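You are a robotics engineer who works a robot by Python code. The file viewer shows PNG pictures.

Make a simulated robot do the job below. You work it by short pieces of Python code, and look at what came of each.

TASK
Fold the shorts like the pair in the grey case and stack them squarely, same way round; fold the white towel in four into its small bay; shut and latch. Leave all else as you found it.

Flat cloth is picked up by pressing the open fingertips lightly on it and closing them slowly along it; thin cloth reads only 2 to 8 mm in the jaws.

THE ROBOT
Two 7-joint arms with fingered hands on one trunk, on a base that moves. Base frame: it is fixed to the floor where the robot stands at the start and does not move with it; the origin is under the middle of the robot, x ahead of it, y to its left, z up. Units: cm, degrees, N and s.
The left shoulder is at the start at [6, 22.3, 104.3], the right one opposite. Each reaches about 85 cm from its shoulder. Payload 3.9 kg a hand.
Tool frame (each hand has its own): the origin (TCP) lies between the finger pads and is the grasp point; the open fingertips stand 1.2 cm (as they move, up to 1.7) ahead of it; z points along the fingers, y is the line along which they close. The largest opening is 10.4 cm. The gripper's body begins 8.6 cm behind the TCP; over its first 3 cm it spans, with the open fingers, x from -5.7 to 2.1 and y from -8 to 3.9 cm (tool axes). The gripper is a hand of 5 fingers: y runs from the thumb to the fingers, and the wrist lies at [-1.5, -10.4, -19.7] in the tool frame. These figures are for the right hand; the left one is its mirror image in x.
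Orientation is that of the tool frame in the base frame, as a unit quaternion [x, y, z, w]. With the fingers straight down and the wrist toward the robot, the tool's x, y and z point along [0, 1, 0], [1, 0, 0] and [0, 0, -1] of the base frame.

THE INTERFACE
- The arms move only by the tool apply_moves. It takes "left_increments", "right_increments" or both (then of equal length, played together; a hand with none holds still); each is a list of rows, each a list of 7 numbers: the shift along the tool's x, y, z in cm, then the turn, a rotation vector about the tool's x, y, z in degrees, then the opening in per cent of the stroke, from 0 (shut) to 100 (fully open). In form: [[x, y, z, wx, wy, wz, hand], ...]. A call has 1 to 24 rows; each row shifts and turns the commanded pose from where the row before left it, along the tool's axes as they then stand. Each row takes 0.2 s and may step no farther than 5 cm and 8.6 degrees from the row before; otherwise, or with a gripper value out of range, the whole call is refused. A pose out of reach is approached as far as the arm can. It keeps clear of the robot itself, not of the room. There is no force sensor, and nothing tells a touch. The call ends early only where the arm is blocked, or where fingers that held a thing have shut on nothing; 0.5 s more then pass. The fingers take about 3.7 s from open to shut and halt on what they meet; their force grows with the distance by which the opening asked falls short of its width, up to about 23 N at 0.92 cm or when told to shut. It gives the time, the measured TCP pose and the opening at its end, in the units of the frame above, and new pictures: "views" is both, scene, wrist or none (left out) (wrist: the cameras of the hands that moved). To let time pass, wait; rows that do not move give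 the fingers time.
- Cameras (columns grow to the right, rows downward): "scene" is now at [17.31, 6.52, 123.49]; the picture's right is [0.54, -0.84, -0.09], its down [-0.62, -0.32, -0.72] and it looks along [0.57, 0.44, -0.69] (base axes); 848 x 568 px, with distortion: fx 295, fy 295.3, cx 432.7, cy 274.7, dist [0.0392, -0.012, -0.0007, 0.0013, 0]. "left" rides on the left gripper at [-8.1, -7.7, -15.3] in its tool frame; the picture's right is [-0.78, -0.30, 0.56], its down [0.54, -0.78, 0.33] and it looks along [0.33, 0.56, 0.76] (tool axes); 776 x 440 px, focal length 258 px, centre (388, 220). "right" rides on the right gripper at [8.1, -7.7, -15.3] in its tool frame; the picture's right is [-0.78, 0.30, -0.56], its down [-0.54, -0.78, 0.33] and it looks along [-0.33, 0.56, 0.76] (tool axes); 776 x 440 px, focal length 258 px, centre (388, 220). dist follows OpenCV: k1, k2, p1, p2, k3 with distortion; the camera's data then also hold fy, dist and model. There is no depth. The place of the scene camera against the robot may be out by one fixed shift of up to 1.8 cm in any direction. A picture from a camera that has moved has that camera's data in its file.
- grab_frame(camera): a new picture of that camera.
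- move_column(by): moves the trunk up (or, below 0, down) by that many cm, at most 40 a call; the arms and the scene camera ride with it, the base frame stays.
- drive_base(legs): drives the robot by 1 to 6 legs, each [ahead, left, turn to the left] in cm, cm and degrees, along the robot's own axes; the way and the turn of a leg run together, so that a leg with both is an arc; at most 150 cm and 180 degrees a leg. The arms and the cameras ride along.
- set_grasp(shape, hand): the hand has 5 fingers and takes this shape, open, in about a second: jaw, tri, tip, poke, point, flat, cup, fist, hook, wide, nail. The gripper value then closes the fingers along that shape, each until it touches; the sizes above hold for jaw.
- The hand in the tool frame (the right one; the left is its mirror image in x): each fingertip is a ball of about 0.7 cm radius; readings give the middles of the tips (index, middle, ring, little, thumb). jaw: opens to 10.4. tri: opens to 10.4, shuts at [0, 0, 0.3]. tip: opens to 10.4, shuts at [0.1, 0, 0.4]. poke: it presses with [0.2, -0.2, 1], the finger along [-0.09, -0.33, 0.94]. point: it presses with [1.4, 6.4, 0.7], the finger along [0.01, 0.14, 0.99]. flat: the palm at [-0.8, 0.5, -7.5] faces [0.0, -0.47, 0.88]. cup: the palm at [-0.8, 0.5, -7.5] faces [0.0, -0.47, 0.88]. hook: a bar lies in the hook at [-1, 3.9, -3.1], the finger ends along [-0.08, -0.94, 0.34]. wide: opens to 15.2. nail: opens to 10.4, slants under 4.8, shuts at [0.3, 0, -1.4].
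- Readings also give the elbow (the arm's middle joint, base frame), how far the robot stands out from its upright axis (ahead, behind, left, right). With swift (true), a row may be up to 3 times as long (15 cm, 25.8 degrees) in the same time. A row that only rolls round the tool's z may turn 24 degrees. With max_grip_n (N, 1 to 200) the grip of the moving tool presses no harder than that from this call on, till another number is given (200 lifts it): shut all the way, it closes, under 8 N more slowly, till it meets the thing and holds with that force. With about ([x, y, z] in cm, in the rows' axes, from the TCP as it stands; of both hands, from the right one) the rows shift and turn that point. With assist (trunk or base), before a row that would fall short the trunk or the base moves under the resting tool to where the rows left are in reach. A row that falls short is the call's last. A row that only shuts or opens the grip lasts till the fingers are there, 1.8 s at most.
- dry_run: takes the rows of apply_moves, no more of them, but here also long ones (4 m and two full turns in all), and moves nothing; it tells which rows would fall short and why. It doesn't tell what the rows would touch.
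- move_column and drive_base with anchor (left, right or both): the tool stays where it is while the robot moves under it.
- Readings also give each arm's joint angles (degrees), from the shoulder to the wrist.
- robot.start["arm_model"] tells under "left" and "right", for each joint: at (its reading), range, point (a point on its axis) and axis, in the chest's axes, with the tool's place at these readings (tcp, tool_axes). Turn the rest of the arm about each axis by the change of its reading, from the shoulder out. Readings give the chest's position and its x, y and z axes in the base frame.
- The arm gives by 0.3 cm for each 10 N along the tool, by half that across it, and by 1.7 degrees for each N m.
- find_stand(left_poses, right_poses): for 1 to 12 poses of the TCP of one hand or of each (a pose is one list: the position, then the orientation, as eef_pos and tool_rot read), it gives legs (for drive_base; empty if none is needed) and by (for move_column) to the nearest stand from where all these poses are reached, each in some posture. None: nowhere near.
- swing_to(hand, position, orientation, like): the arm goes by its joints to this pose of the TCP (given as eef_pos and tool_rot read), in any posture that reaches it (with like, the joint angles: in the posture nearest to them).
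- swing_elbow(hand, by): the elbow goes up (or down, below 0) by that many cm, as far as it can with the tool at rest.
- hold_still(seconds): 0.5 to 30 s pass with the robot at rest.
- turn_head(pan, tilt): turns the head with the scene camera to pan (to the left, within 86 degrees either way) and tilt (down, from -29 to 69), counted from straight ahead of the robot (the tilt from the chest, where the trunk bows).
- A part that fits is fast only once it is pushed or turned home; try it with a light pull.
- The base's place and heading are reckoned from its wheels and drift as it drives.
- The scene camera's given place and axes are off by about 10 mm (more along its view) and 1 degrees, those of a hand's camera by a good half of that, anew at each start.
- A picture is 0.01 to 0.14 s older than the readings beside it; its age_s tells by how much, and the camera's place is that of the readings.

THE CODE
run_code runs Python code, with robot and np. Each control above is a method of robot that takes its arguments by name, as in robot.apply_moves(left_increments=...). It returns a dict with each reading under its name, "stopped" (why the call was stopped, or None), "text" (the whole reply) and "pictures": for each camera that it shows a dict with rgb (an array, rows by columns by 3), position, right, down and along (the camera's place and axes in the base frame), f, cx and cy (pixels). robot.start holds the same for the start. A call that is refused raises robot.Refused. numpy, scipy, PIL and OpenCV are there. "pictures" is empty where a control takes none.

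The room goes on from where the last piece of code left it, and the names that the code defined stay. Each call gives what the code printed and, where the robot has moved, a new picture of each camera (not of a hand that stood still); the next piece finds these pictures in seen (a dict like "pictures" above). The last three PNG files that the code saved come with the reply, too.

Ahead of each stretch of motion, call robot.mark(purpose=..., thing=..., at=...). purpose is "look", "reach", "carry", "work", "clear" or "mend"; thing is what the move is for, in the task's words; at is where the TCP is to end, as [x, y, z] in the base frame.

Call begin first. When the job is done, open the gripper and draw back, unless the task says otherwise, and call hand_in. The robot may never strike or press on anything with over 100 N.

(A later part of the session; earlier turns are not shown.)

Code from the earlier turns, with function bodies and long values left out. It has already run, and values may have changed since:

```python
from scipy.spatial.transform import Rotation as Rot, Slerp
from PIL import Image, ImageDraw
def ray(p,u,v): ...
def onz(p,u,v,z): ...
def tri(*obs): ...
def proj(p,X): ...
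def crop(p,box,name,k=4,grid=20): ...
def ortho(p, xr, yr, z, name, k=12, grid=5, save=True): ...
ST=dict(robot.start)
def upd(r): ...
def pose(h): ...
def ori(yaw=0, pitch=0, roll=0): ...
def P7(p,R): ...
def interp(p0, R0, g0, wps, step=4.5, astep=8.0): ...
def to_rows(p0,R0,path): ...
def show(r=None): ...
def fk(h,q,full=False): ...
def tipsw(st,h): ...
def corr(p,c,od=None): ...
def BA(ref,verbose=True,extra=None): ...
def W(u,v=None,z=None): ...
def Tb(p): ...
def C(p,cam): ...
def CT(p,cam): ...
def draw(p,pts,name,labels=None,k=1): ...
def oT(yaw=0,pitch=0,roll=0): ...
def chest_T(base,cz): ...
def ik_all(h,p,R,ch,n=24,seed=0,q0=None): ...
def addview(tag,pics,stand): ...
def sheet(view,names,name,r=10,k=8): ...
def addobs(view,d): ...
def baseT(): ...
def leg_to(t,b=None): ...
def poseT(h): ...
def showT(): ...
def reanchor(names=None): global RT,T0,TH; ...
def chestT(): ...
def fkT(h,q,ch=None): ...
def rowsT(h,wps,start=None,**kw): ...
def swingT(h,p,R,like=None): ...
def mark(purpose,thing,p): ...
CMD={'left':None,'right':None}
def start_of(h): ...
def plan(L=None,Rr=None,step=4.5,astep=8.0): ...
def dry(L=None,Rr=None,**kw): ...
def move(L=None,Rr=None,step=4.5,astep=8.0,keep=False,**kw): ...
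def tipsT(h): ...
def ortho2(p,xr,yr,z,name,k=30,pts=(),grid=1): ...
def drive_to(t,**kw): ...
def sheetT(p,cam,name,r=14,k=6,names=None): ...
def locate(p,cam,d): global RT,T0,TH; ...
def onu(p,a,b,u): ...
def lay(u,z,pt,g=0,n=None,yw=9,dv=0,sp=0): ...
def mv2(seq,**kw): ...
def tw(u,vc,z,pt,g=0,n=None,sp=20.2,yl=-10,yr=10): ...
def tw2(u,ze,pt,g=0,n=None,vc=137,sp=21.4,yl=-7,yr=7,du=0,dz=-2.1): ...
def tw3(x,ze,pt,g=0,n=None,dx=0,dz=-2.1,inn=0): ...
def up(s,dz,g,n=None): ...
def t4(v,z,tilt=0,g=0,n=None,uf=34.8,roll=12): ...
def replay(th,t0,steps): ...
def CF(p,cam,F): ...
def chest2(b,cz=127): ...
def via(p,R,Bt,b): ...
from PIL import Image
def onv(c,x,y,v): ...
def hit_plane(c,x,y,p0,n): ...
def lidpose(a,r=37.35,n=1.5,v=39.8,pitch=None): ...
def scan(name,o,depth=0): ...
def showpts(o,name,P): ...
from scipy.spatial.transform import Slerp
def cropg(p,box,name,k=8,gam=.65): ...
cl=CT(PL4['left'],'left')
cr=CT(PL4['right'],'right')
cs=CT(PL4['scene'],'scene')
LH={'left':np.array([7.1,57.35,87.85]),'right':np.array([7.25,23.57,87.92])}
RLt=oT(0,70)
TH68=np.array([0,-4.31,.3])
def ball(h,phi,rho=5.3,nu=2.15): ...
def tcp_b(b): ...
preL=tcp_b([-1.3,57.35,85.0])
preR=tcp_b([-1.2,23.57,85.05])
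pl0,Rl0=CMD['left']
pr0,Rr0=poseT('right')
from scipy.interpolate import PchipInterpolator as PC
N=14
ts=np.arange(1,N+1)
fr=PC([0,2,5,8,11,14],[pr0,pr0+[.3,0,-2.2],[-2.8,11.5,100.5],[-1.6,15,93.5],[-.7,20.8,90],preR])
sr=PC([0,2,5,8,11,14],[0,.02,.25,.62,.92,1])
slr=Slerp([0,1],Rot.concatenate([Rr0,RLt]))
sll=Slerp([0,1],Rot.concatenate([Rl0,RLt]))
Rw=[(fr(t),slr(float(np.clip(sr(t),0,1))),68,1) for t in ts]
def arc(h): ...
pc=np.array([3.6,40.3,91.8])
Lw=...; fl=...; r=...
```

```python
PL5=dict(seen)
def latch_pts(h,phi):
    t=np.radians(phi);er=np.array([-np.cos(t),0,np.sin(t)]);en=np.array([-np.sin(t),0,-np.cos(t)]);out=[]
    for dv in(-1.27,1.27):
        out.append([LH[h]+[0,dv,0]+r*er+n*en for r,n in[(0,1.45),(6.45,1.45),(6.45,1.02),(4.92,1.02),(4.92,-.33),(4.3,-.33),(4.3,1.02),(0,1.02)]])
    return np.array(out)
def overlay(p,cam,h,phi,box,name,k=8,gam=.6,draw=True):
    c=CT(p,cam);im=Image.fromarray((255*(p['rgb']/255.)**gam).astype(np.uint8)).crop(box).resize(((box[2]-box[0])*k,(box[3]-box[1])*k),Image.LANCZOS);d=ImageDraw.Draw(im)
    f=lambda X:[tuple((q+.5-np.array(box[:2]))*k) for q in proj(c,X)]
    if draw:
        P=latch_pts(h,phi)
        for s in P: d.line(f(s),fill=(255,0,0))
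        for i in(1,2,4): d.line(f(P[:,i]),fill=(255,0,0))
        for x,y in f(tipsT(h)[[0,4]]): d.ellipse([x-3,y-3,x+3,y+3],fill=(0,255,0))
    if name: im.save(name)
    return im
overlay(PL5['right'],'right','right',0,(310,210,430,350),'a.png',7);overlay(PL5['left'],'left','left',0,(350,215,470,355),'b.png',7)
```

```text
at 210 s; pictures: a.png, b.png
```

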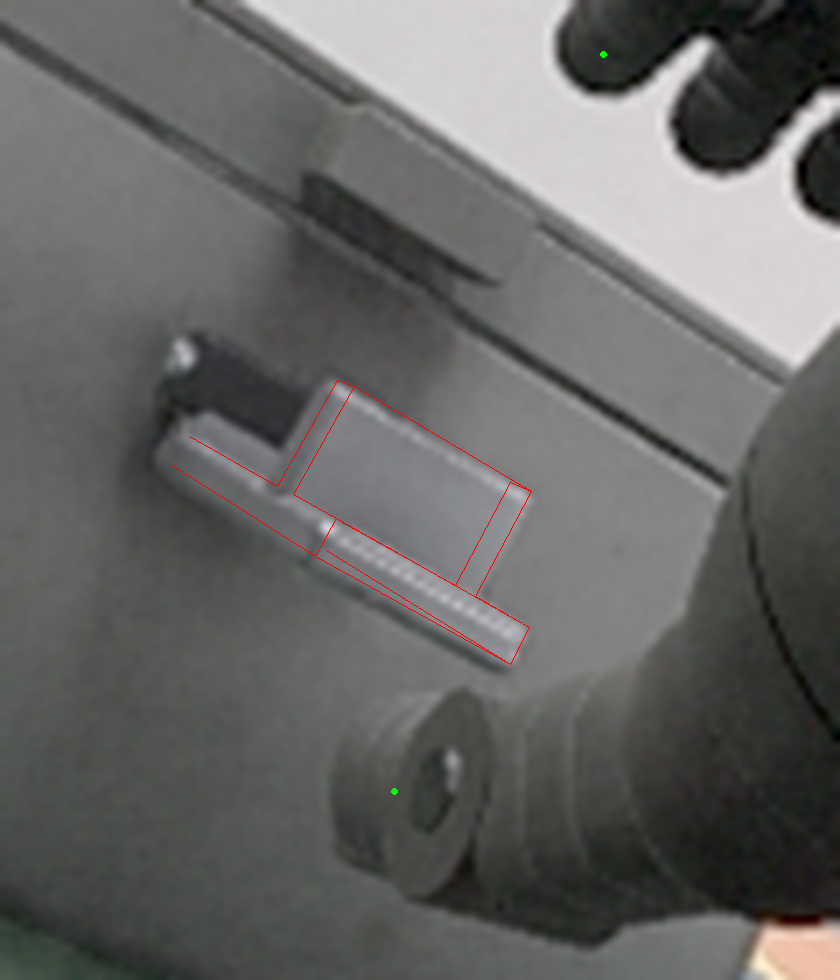

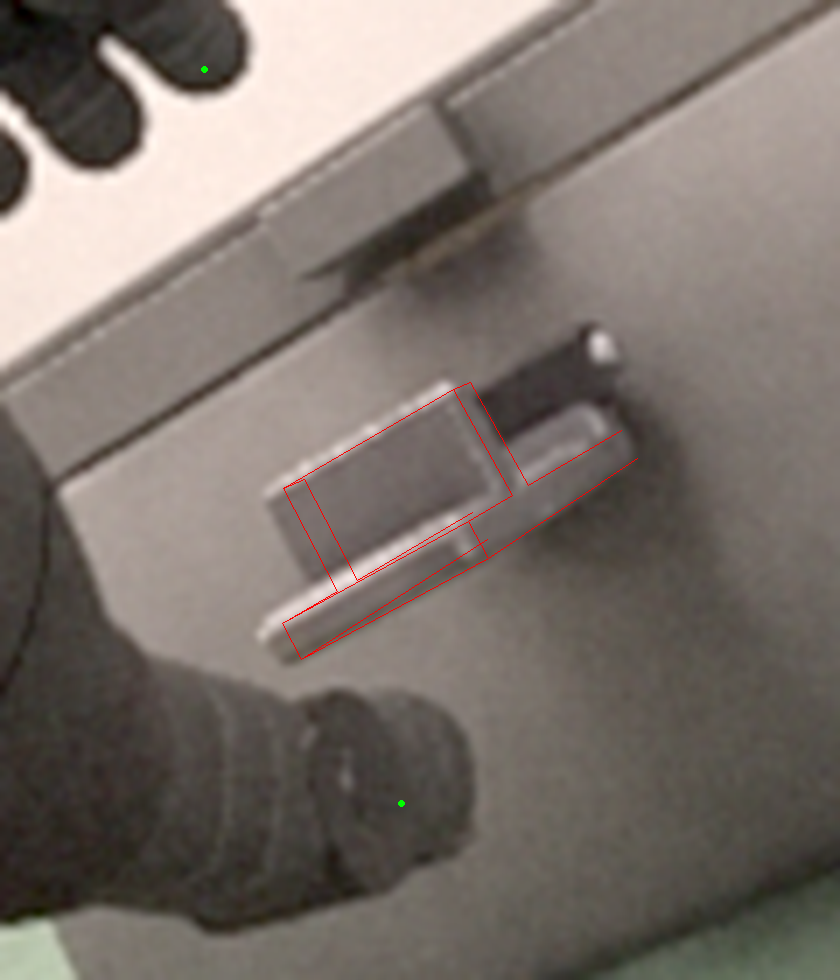

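```python
LH['left'][1]=57.5
def arc(h): return [(tcp_b(ball(h,0)+[-1.4,0,-.7]),RLt,68,1),(tcp_b(ball(h,0)+[-.1,0,-.35]),RLt,68,1)]+[(tcp_b(ball(h,p)),RLt,68,1) for p in(12,27,43,58,70,79,85,89,92)]
mark('work','latches of the grey case (swing up and press home)',arc('left')[-1][0])
r=move(arc('left'),arc('right'),keep=True)
print(tipsT('left')[4],ball('left',90),tipsT('right')[4],ball('right',90));print(ST['left_fingertips'][4],ST['right_fingertips'][4])
```

```text
left at [ 6.31 57.46 97.29] err [-0.02 -0.04 -0.08] 0.2 deg w 7.23 rows 11
right at [ 6.58 23.76 97.45] err [0.1  0.19 0.01] 0.1 deg w 6.86 rows 11
left joints allow a turn about the tool's z of: [280.0, -160.0]|right joints allow a turn about the tool's z of: [160.0, -280.0]
[ 5.09 57.47 93.15] [ 4.95 57.5  93.15] [ 5.49 23.73 93.47] [ 5.1  23.57 93.22]
[0.01, -4.31, 0.28] [-0.03, -4.11, 0.35]
at 213 s; pictures: scene, right, left
```

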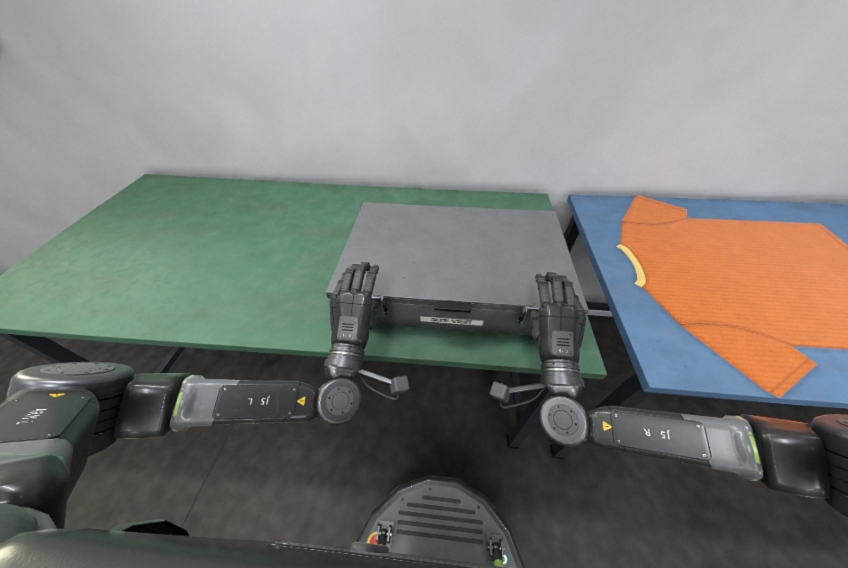

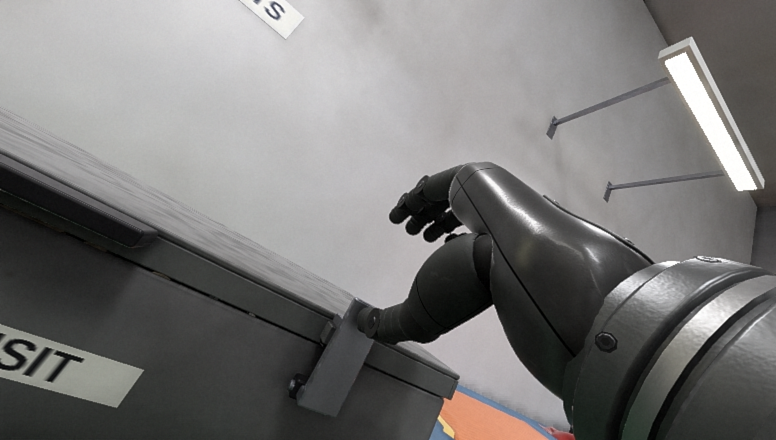

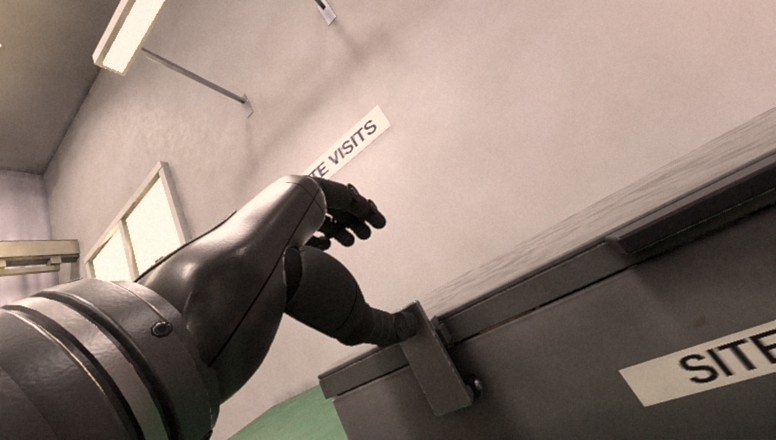

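```python
PL6=dict(seen)
def two(p,cam,h,phi,box,name,k=7):
    a=overlay(p,cam,h,phi,box,None,k,.5,False);b=overlay(p,cam,h,phi,box,None,k,.5,True);im=Image.new('RGB',(a.width*2,a.height));im.paste(a,(0,0));im.paste(b,(a.width,0));im.save(name)
two(PL6['right'],'right','right',90,(280,285,395,425),'a.png');two(PL6['left'],'left','left',90,(380,290,495,425),'b.png')
```

```text
at 213 s; pictures: a.png, b.png
```

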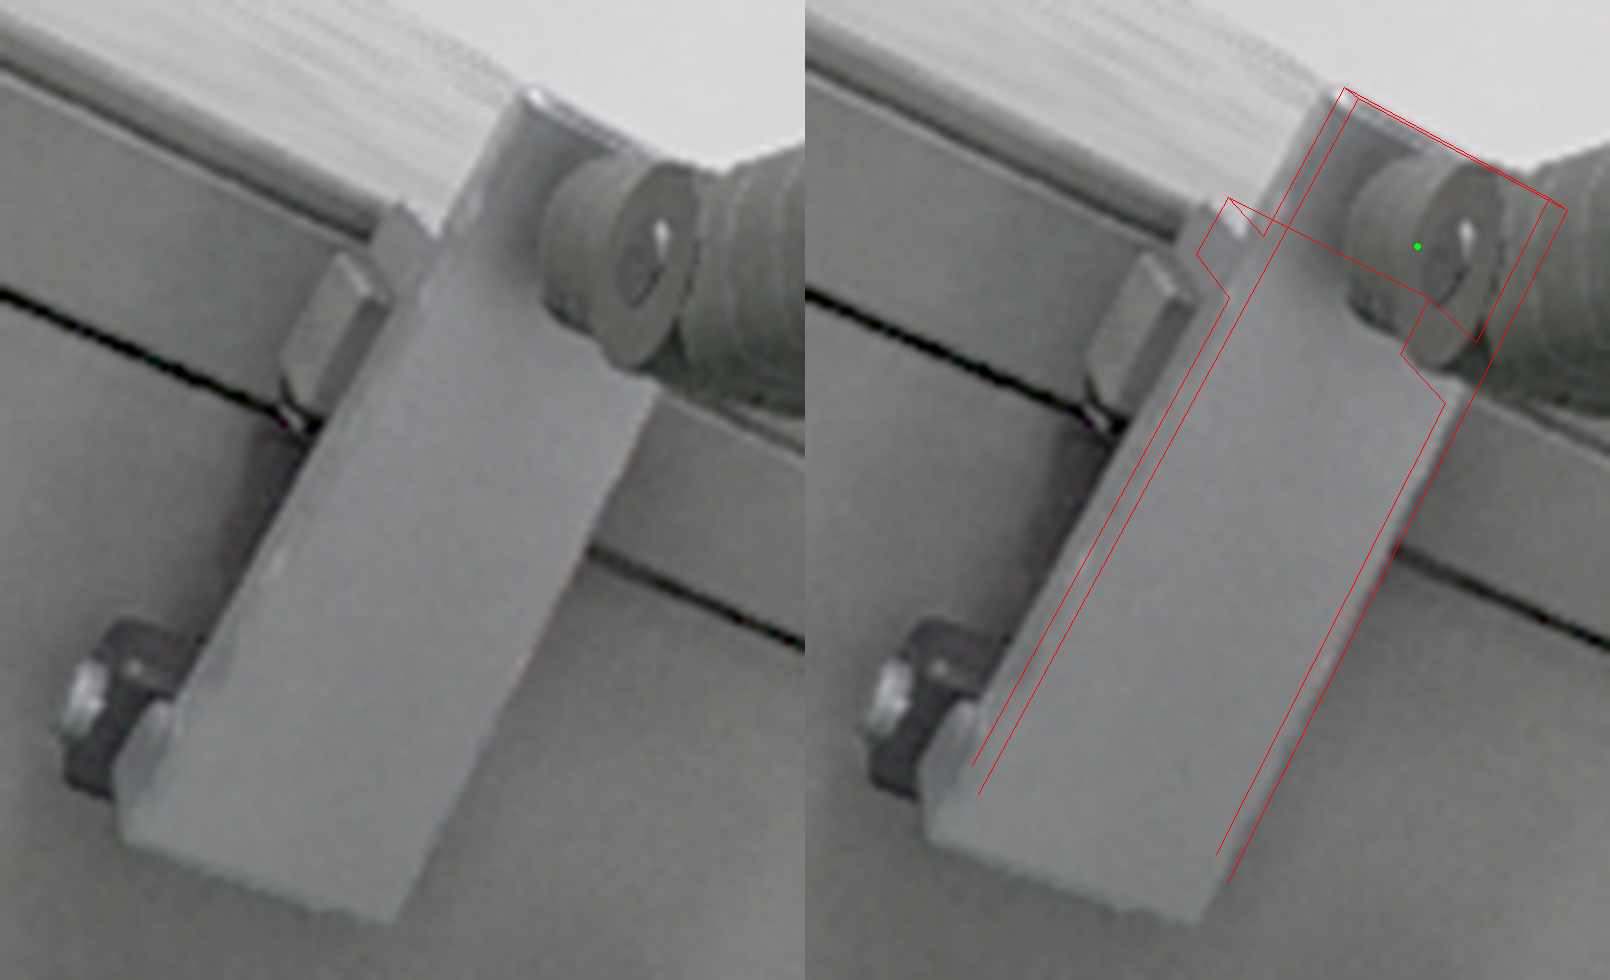

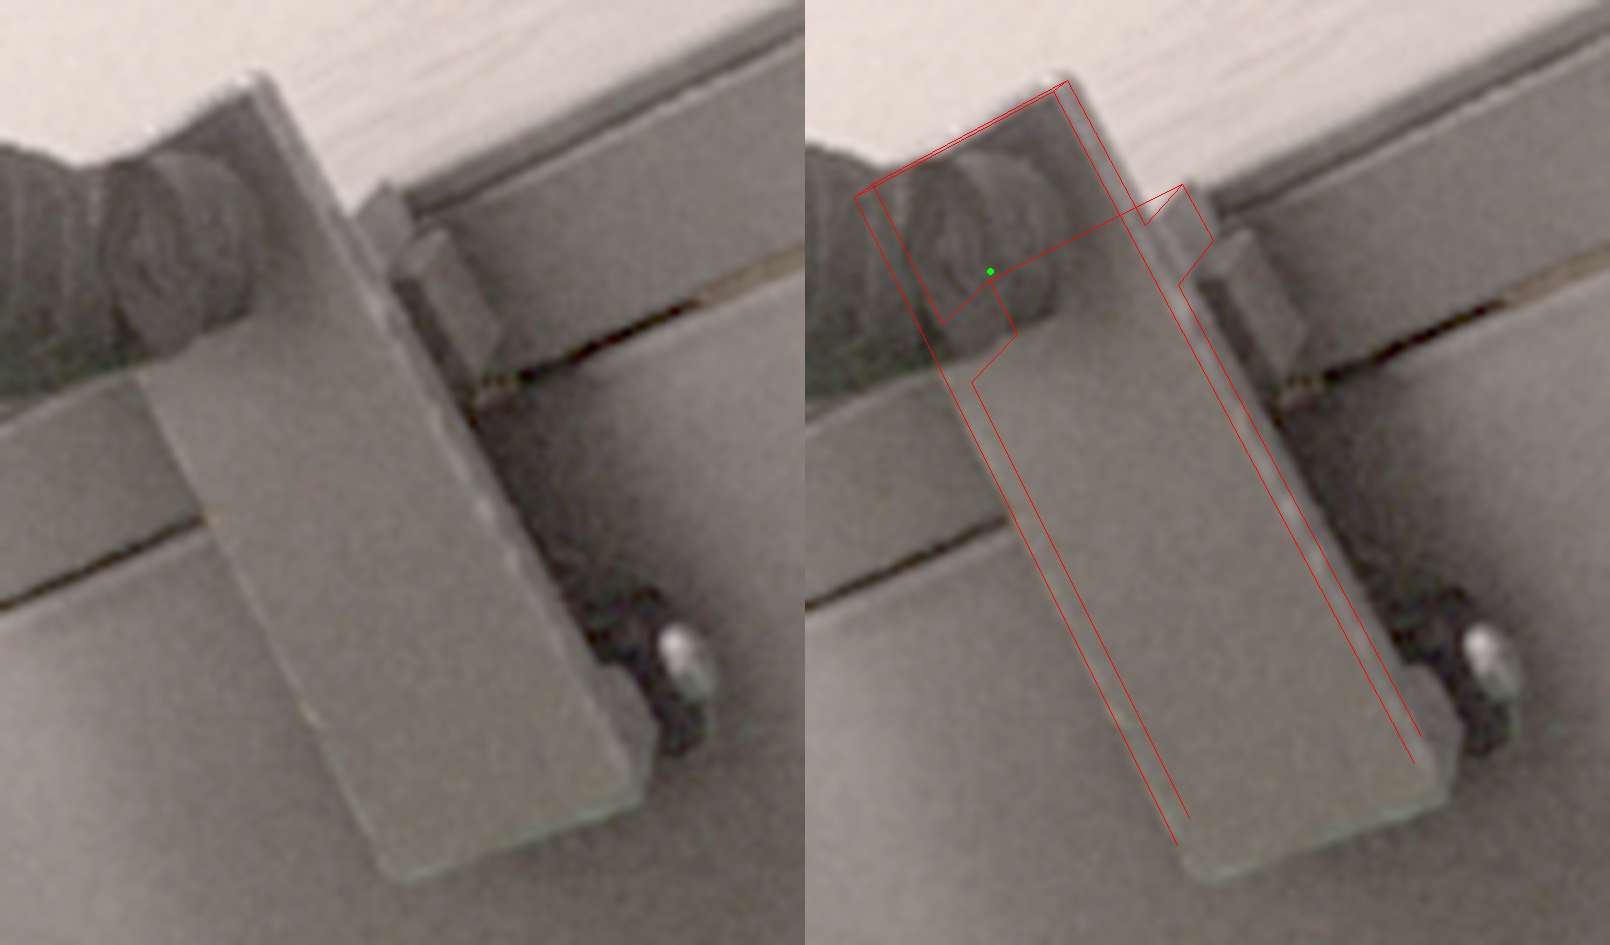

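```python
eL=CMD['left'][0]+[.45,0,-.03];eR=CMD['right'][0]+[.35,-.1,-.08]
mark('work','latches of the grey case (press home)',eL)
r=move([(eL,RLt,68,1)],[(eR,RLt,68,1)],keep=True,views='wrist')
print(tipsT('left')[4],tipsT('right')[4]);print(ST['left_fingertips'][4],ST['right_fingertips'][4])
PL7=dict(r['pictures'])
two(PL7['right'],'right','right',90,(280,285,395,425),'a.png');two(PL7['left'],'left','left',90,(380,290,495,425),'b.png')
```

```text
left at [ 6.46 57.41 97.32] err [-0.31 -0.09 -0.02] 0.4 deg w 7.13 rows 1
right at [ 6.61 23.73 97.47] err [-0.22  0.26  0.11] 0.4 deg w 7.16 rows 1
left joints allow a turn about the tool's z of: [280.0, -160.0]|right joints allow a turn about the tool's z of: [160.0, -280.0]
[ 5.21 57.59 93.09] [ 5.33 23.72 93.34]
[0.19, -4.4, 0.29] [-0.02, -4.32, 0.23]
at 213 s; pictures: scene, a.png, b.png
```

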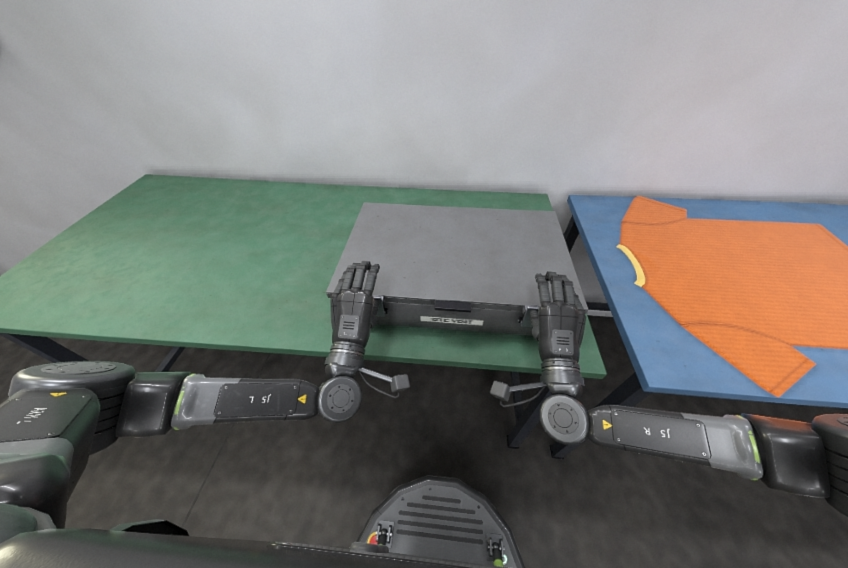

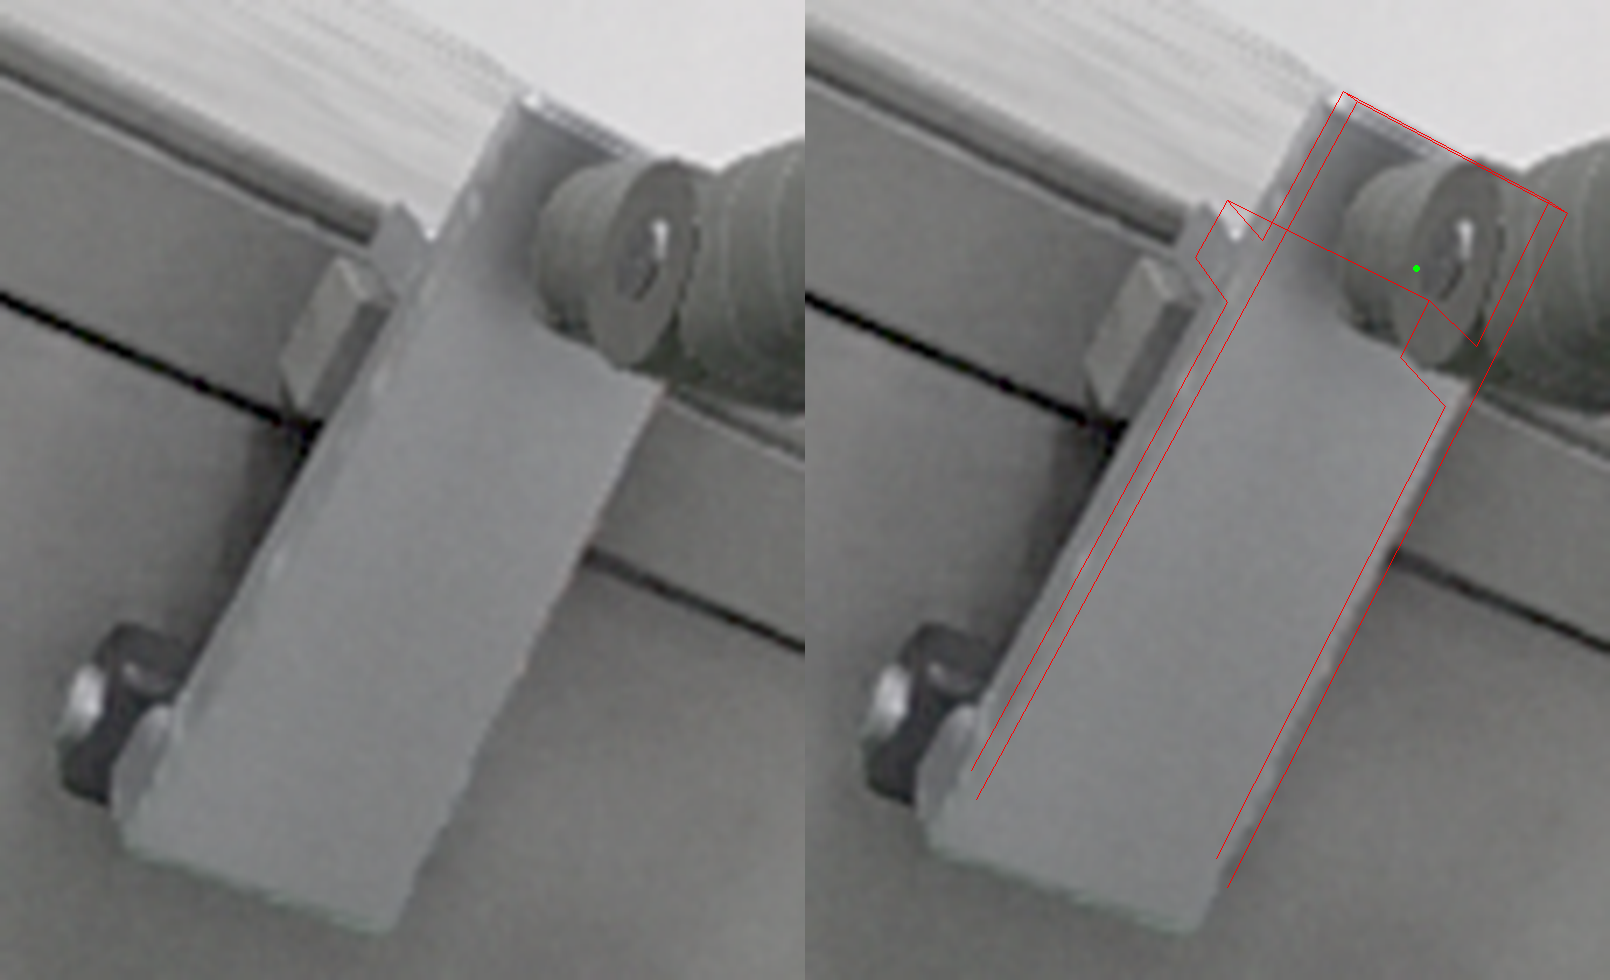

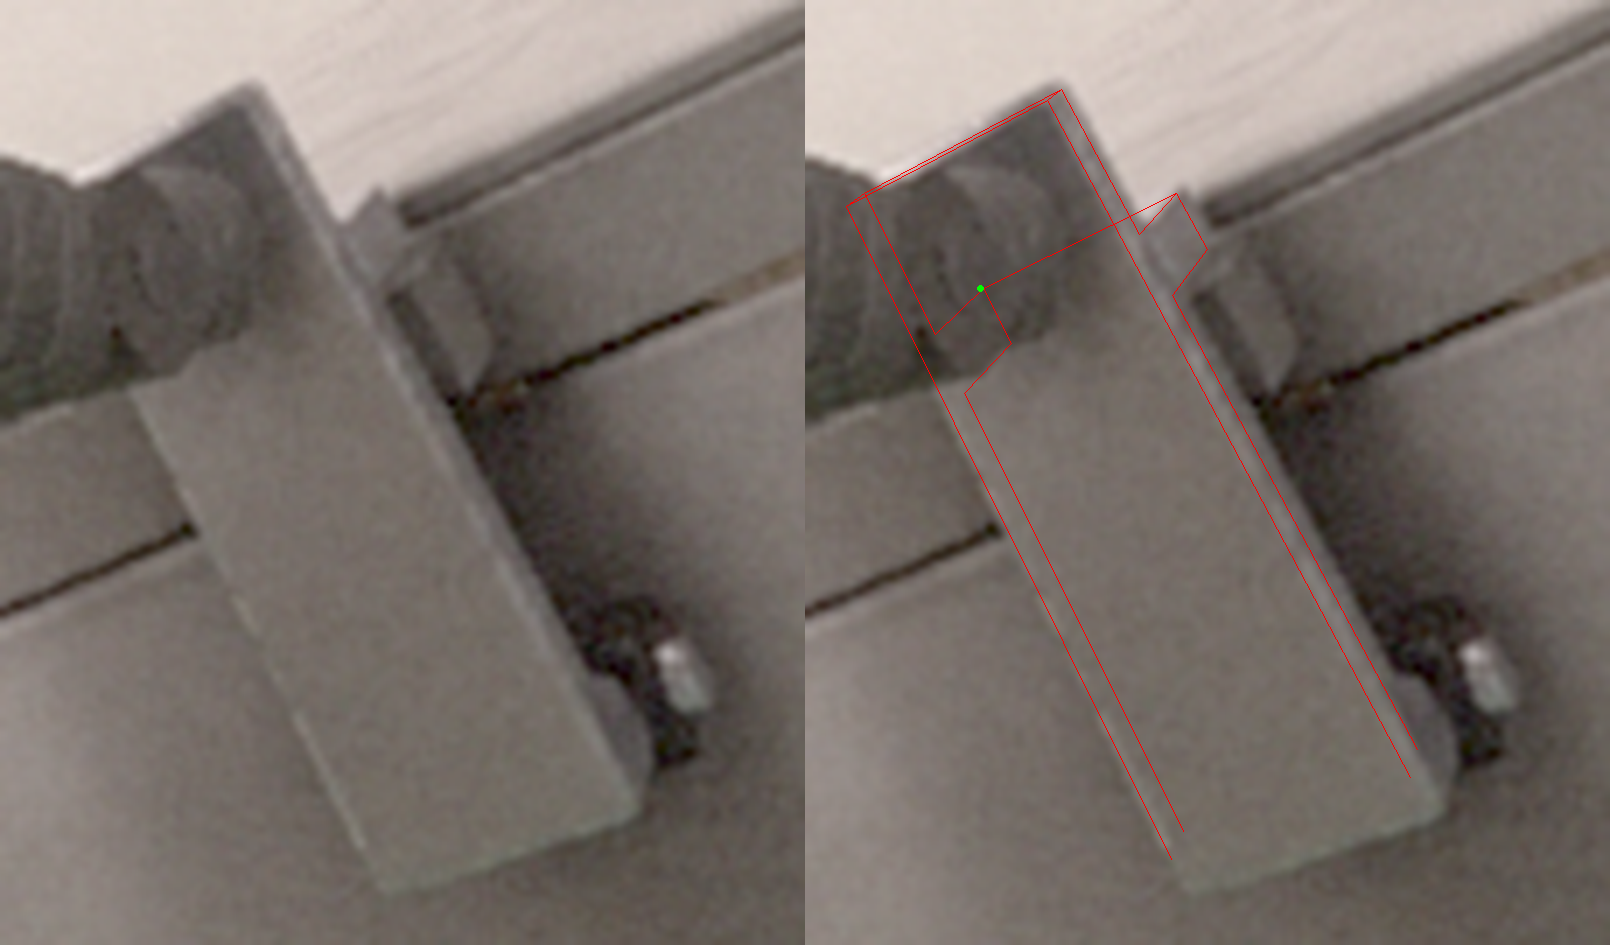

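```python
a0,b0=CMD['left'][0],CMD['right'][0]
Lw=[(a0+[-1.5,0,0],RLt,68,1),(a0+[-4.5,.8,.6],RLt,80,1),(a0+[-8,2.8,1.6],oT(0,65),100,1),(a0+[-10.5,5.2,2.4],oT(0,60),100,1),(a0+[-11.5,6.5,2.8],oT(0,58),100,1)]
Rw=[(b0+(w[0]-a0)*[1,-1,1],w[1],w[2],1) for w in Lw]
dry(Lw,Rw)
```

```text
5 rows: every row is in reach
at 213 s; pictures: scene
```

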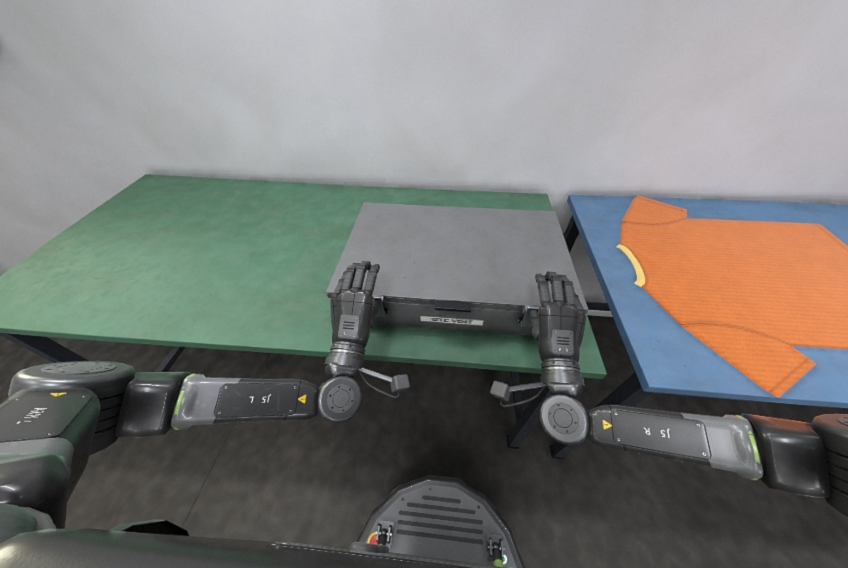

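```python
mark('clear','latches of the grey case',Lw[-1][0])
r=move(Lw,Rw,keep=True);showT()
```

```text
left at [ -4.71  63.92 100.05] err [ 0.01 -0.08 -0.09] 0.2 deg w 9.83 rows 5
right at [ -4.56  17.16 100.2 ] err [0.11 0.19 0.04] 0.3 deg w 9.54 rows 5
left joints allow a turn about the tool's z of: [80.0, -140.0]|right joints allow a turn about the tool's z of: [140.0, -80.0]
left [ -4.71  63.92 100.05] y [0.53 0.   0.85] z [ 0.85 -0.   -0.53] w 9.83 q [  34   69 -100  135  -71  -85  114] el [-31.23  92.3  115.2 ]
right [ -4.56  17.16 100.2 ] y [0.53 0.   0.85] z [ 0.85  0.   -0.53] w 9.54 q [  38   67 -104  136  -70  -87  112] el [-30.03 -11.57 114.7 ]
base [-39.73  39.91  -0.08] chest z 126.55 t 215.2
at 215 s; pictures: scene, right, left
```

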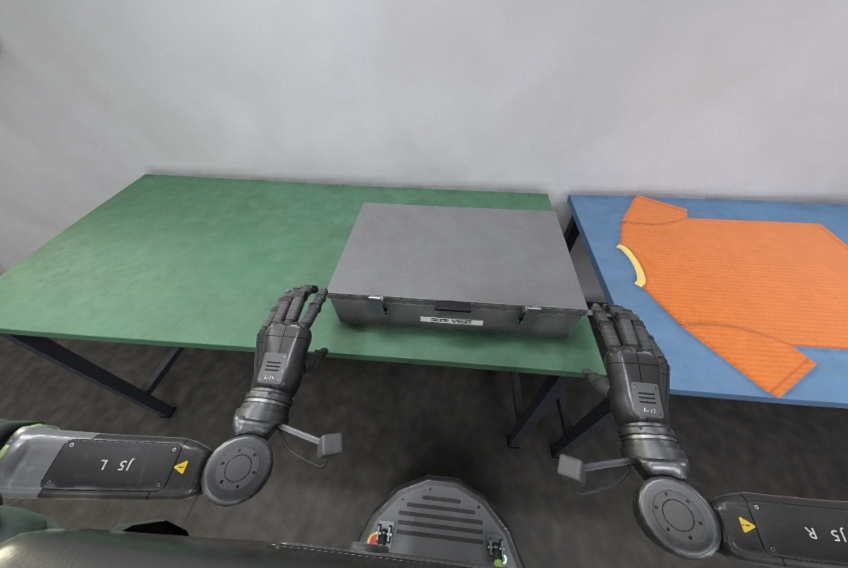

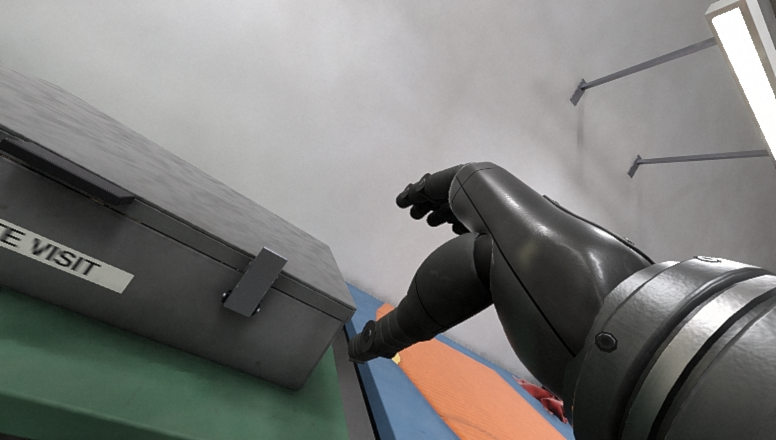

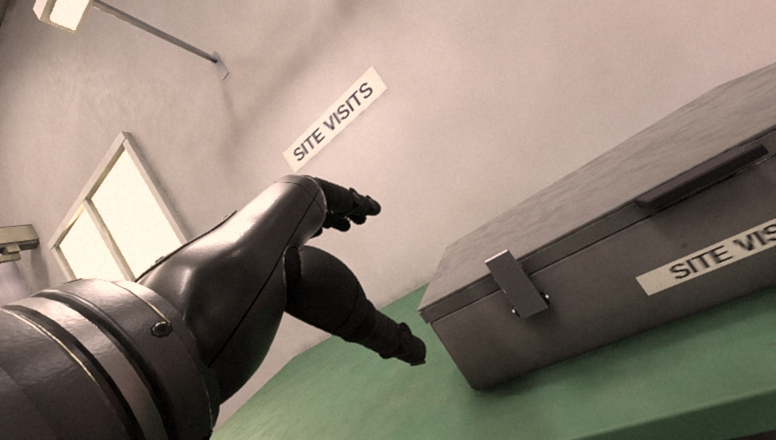

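```python
PL8={c:robot.grab_frame(camera=c)['pictures'][c] for c in('left','right','scene')}
two(PL8['right'],'right','right',90,(210,238,300,325),'a.png',9);two(PL8['left'],'left','left',90,(475,240,565,327),'b.png',9)
crop(PL8['scene'],(315,270,600,350),'c.png',6)
```

```text
at 218 s; pictures: a.png, b.png, c.png
```

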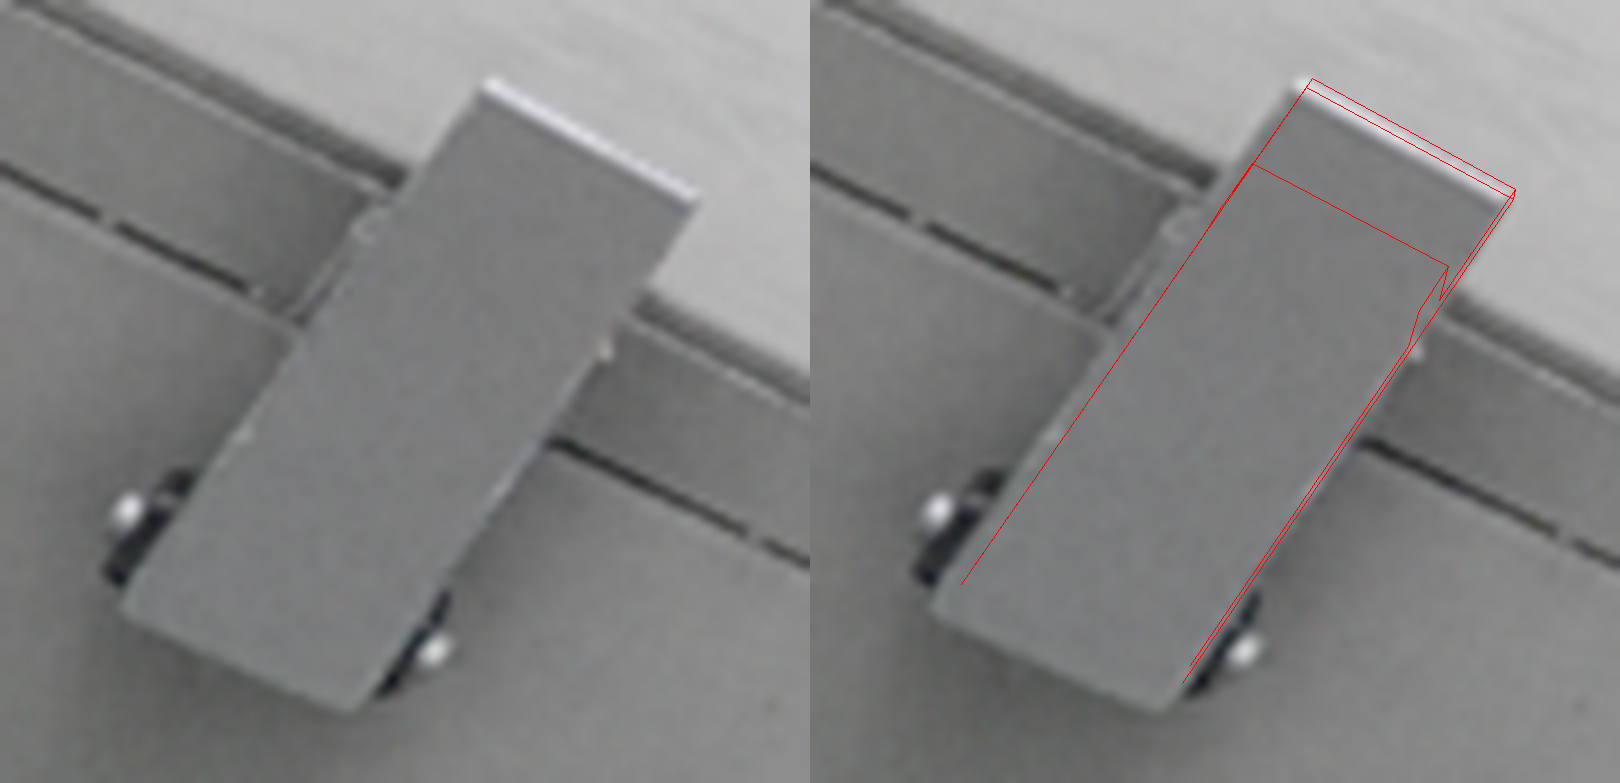

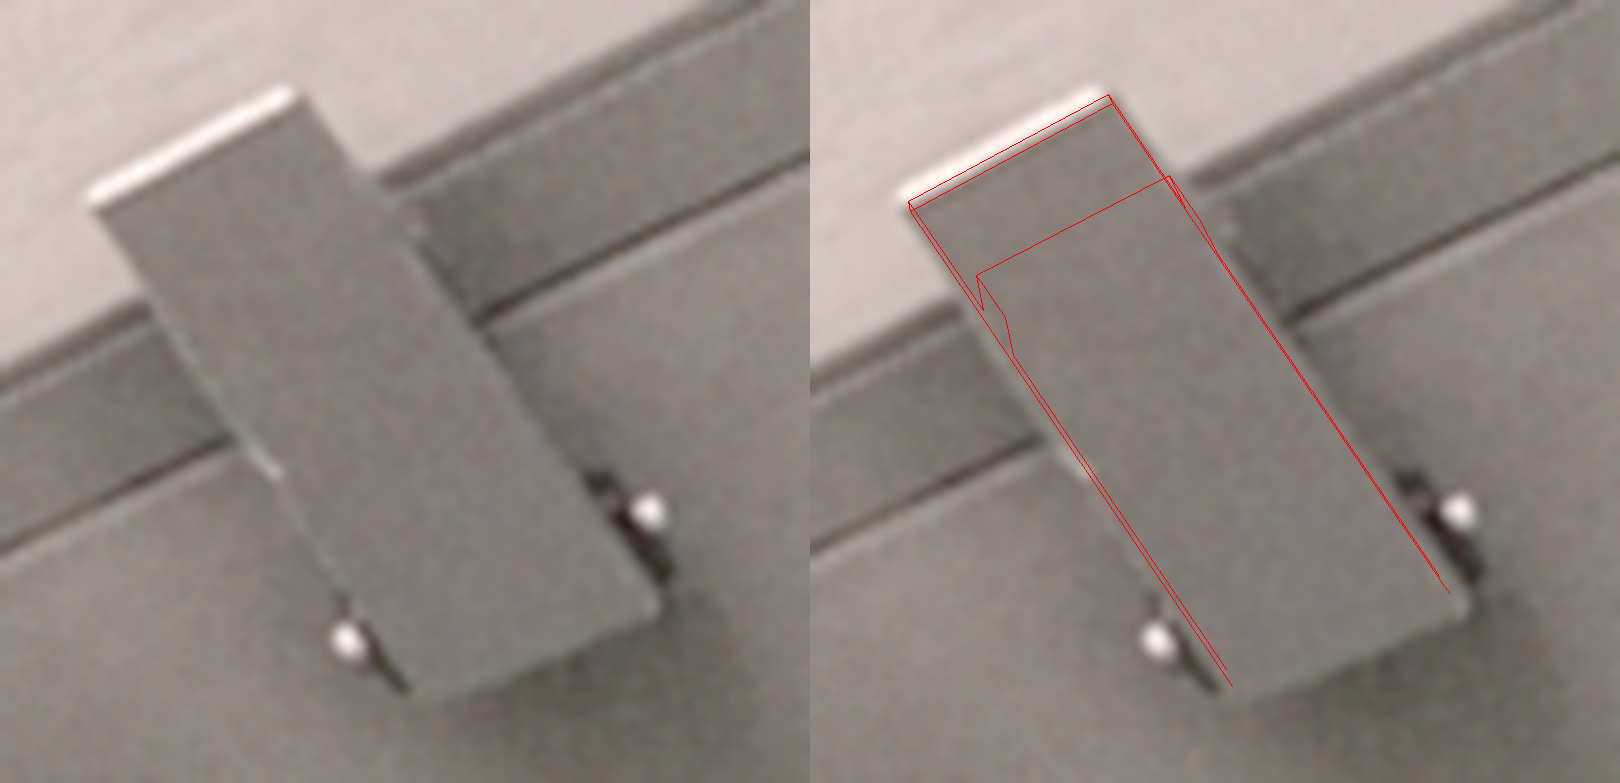

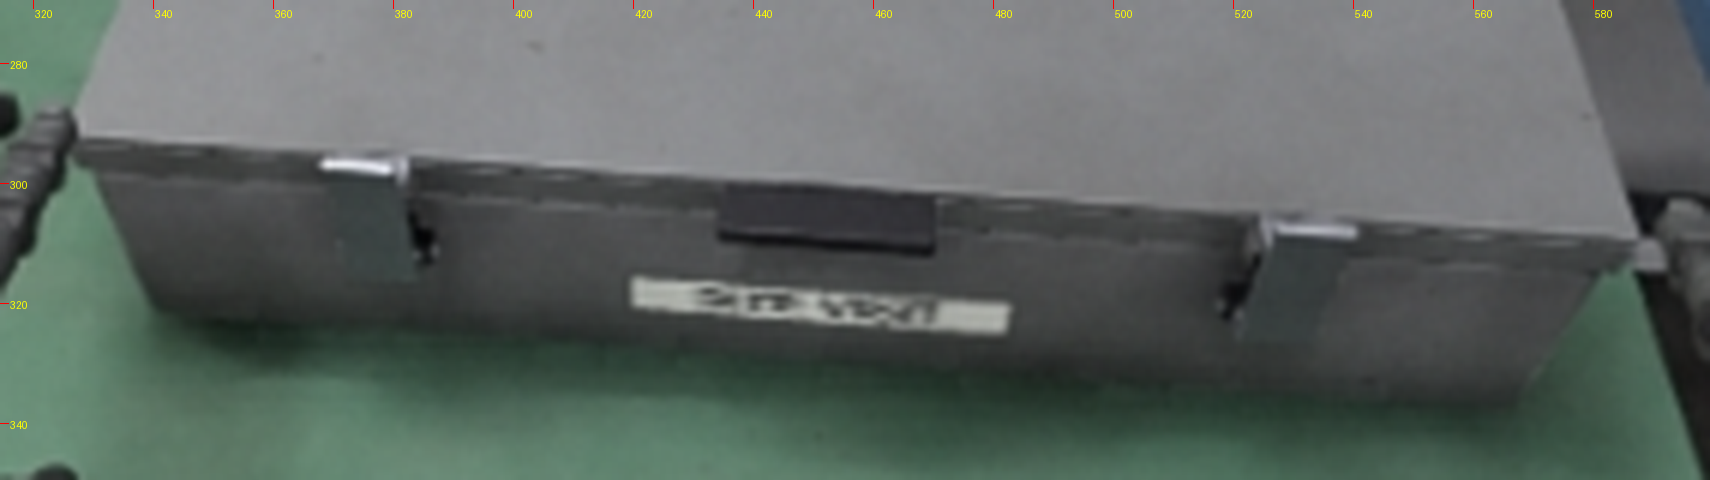

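```python
cl=CT(PL8['left'],'left');cr=CT(PL8['right'],'right');cs=CT(PL8['scene'],'scene')
px=lambda box,x,y,k=9:(box[0]+x/k-.5,box[1]+y/k-.5)
for h,c,box,pp in [('right',cr,(210,238),[((487,83),(526.5,307.4)),((698,196),(540.3,308))]),('left',cl,(475,240),[((92,200),(368.3,296.5)),((292,92),(380.3,297.2))])]:
    for a,b in pp:
        X,e=tri((c,*px(box,*a)),(cs,*b));d=X-LH[h];phi=np.degrees(np.arctan2(d[2],-d[0])+np.arctan2(1.3,6.45));print(h,X,e,'angle %.1f'%phi)
print(ST['left_grip_width'],ST['right_grip_width'])
```

```text
right [ 6.19 25.02 94.23] [0.07 0.07] angle 91.9
right [ 6.24 22.31 94.27] [0.02 0.02] angle 92.4
left [ 5.97 58.74 94.35] [0.08 0.08] angle 91.6
left [ 6.04 56.16 94.33] [0.11 0.11] angle 92.1
9.83 9.54
at 218 s; pictures: none, as the robot has not moved
```

Request:
hand_in()

```text
Handed in.
```

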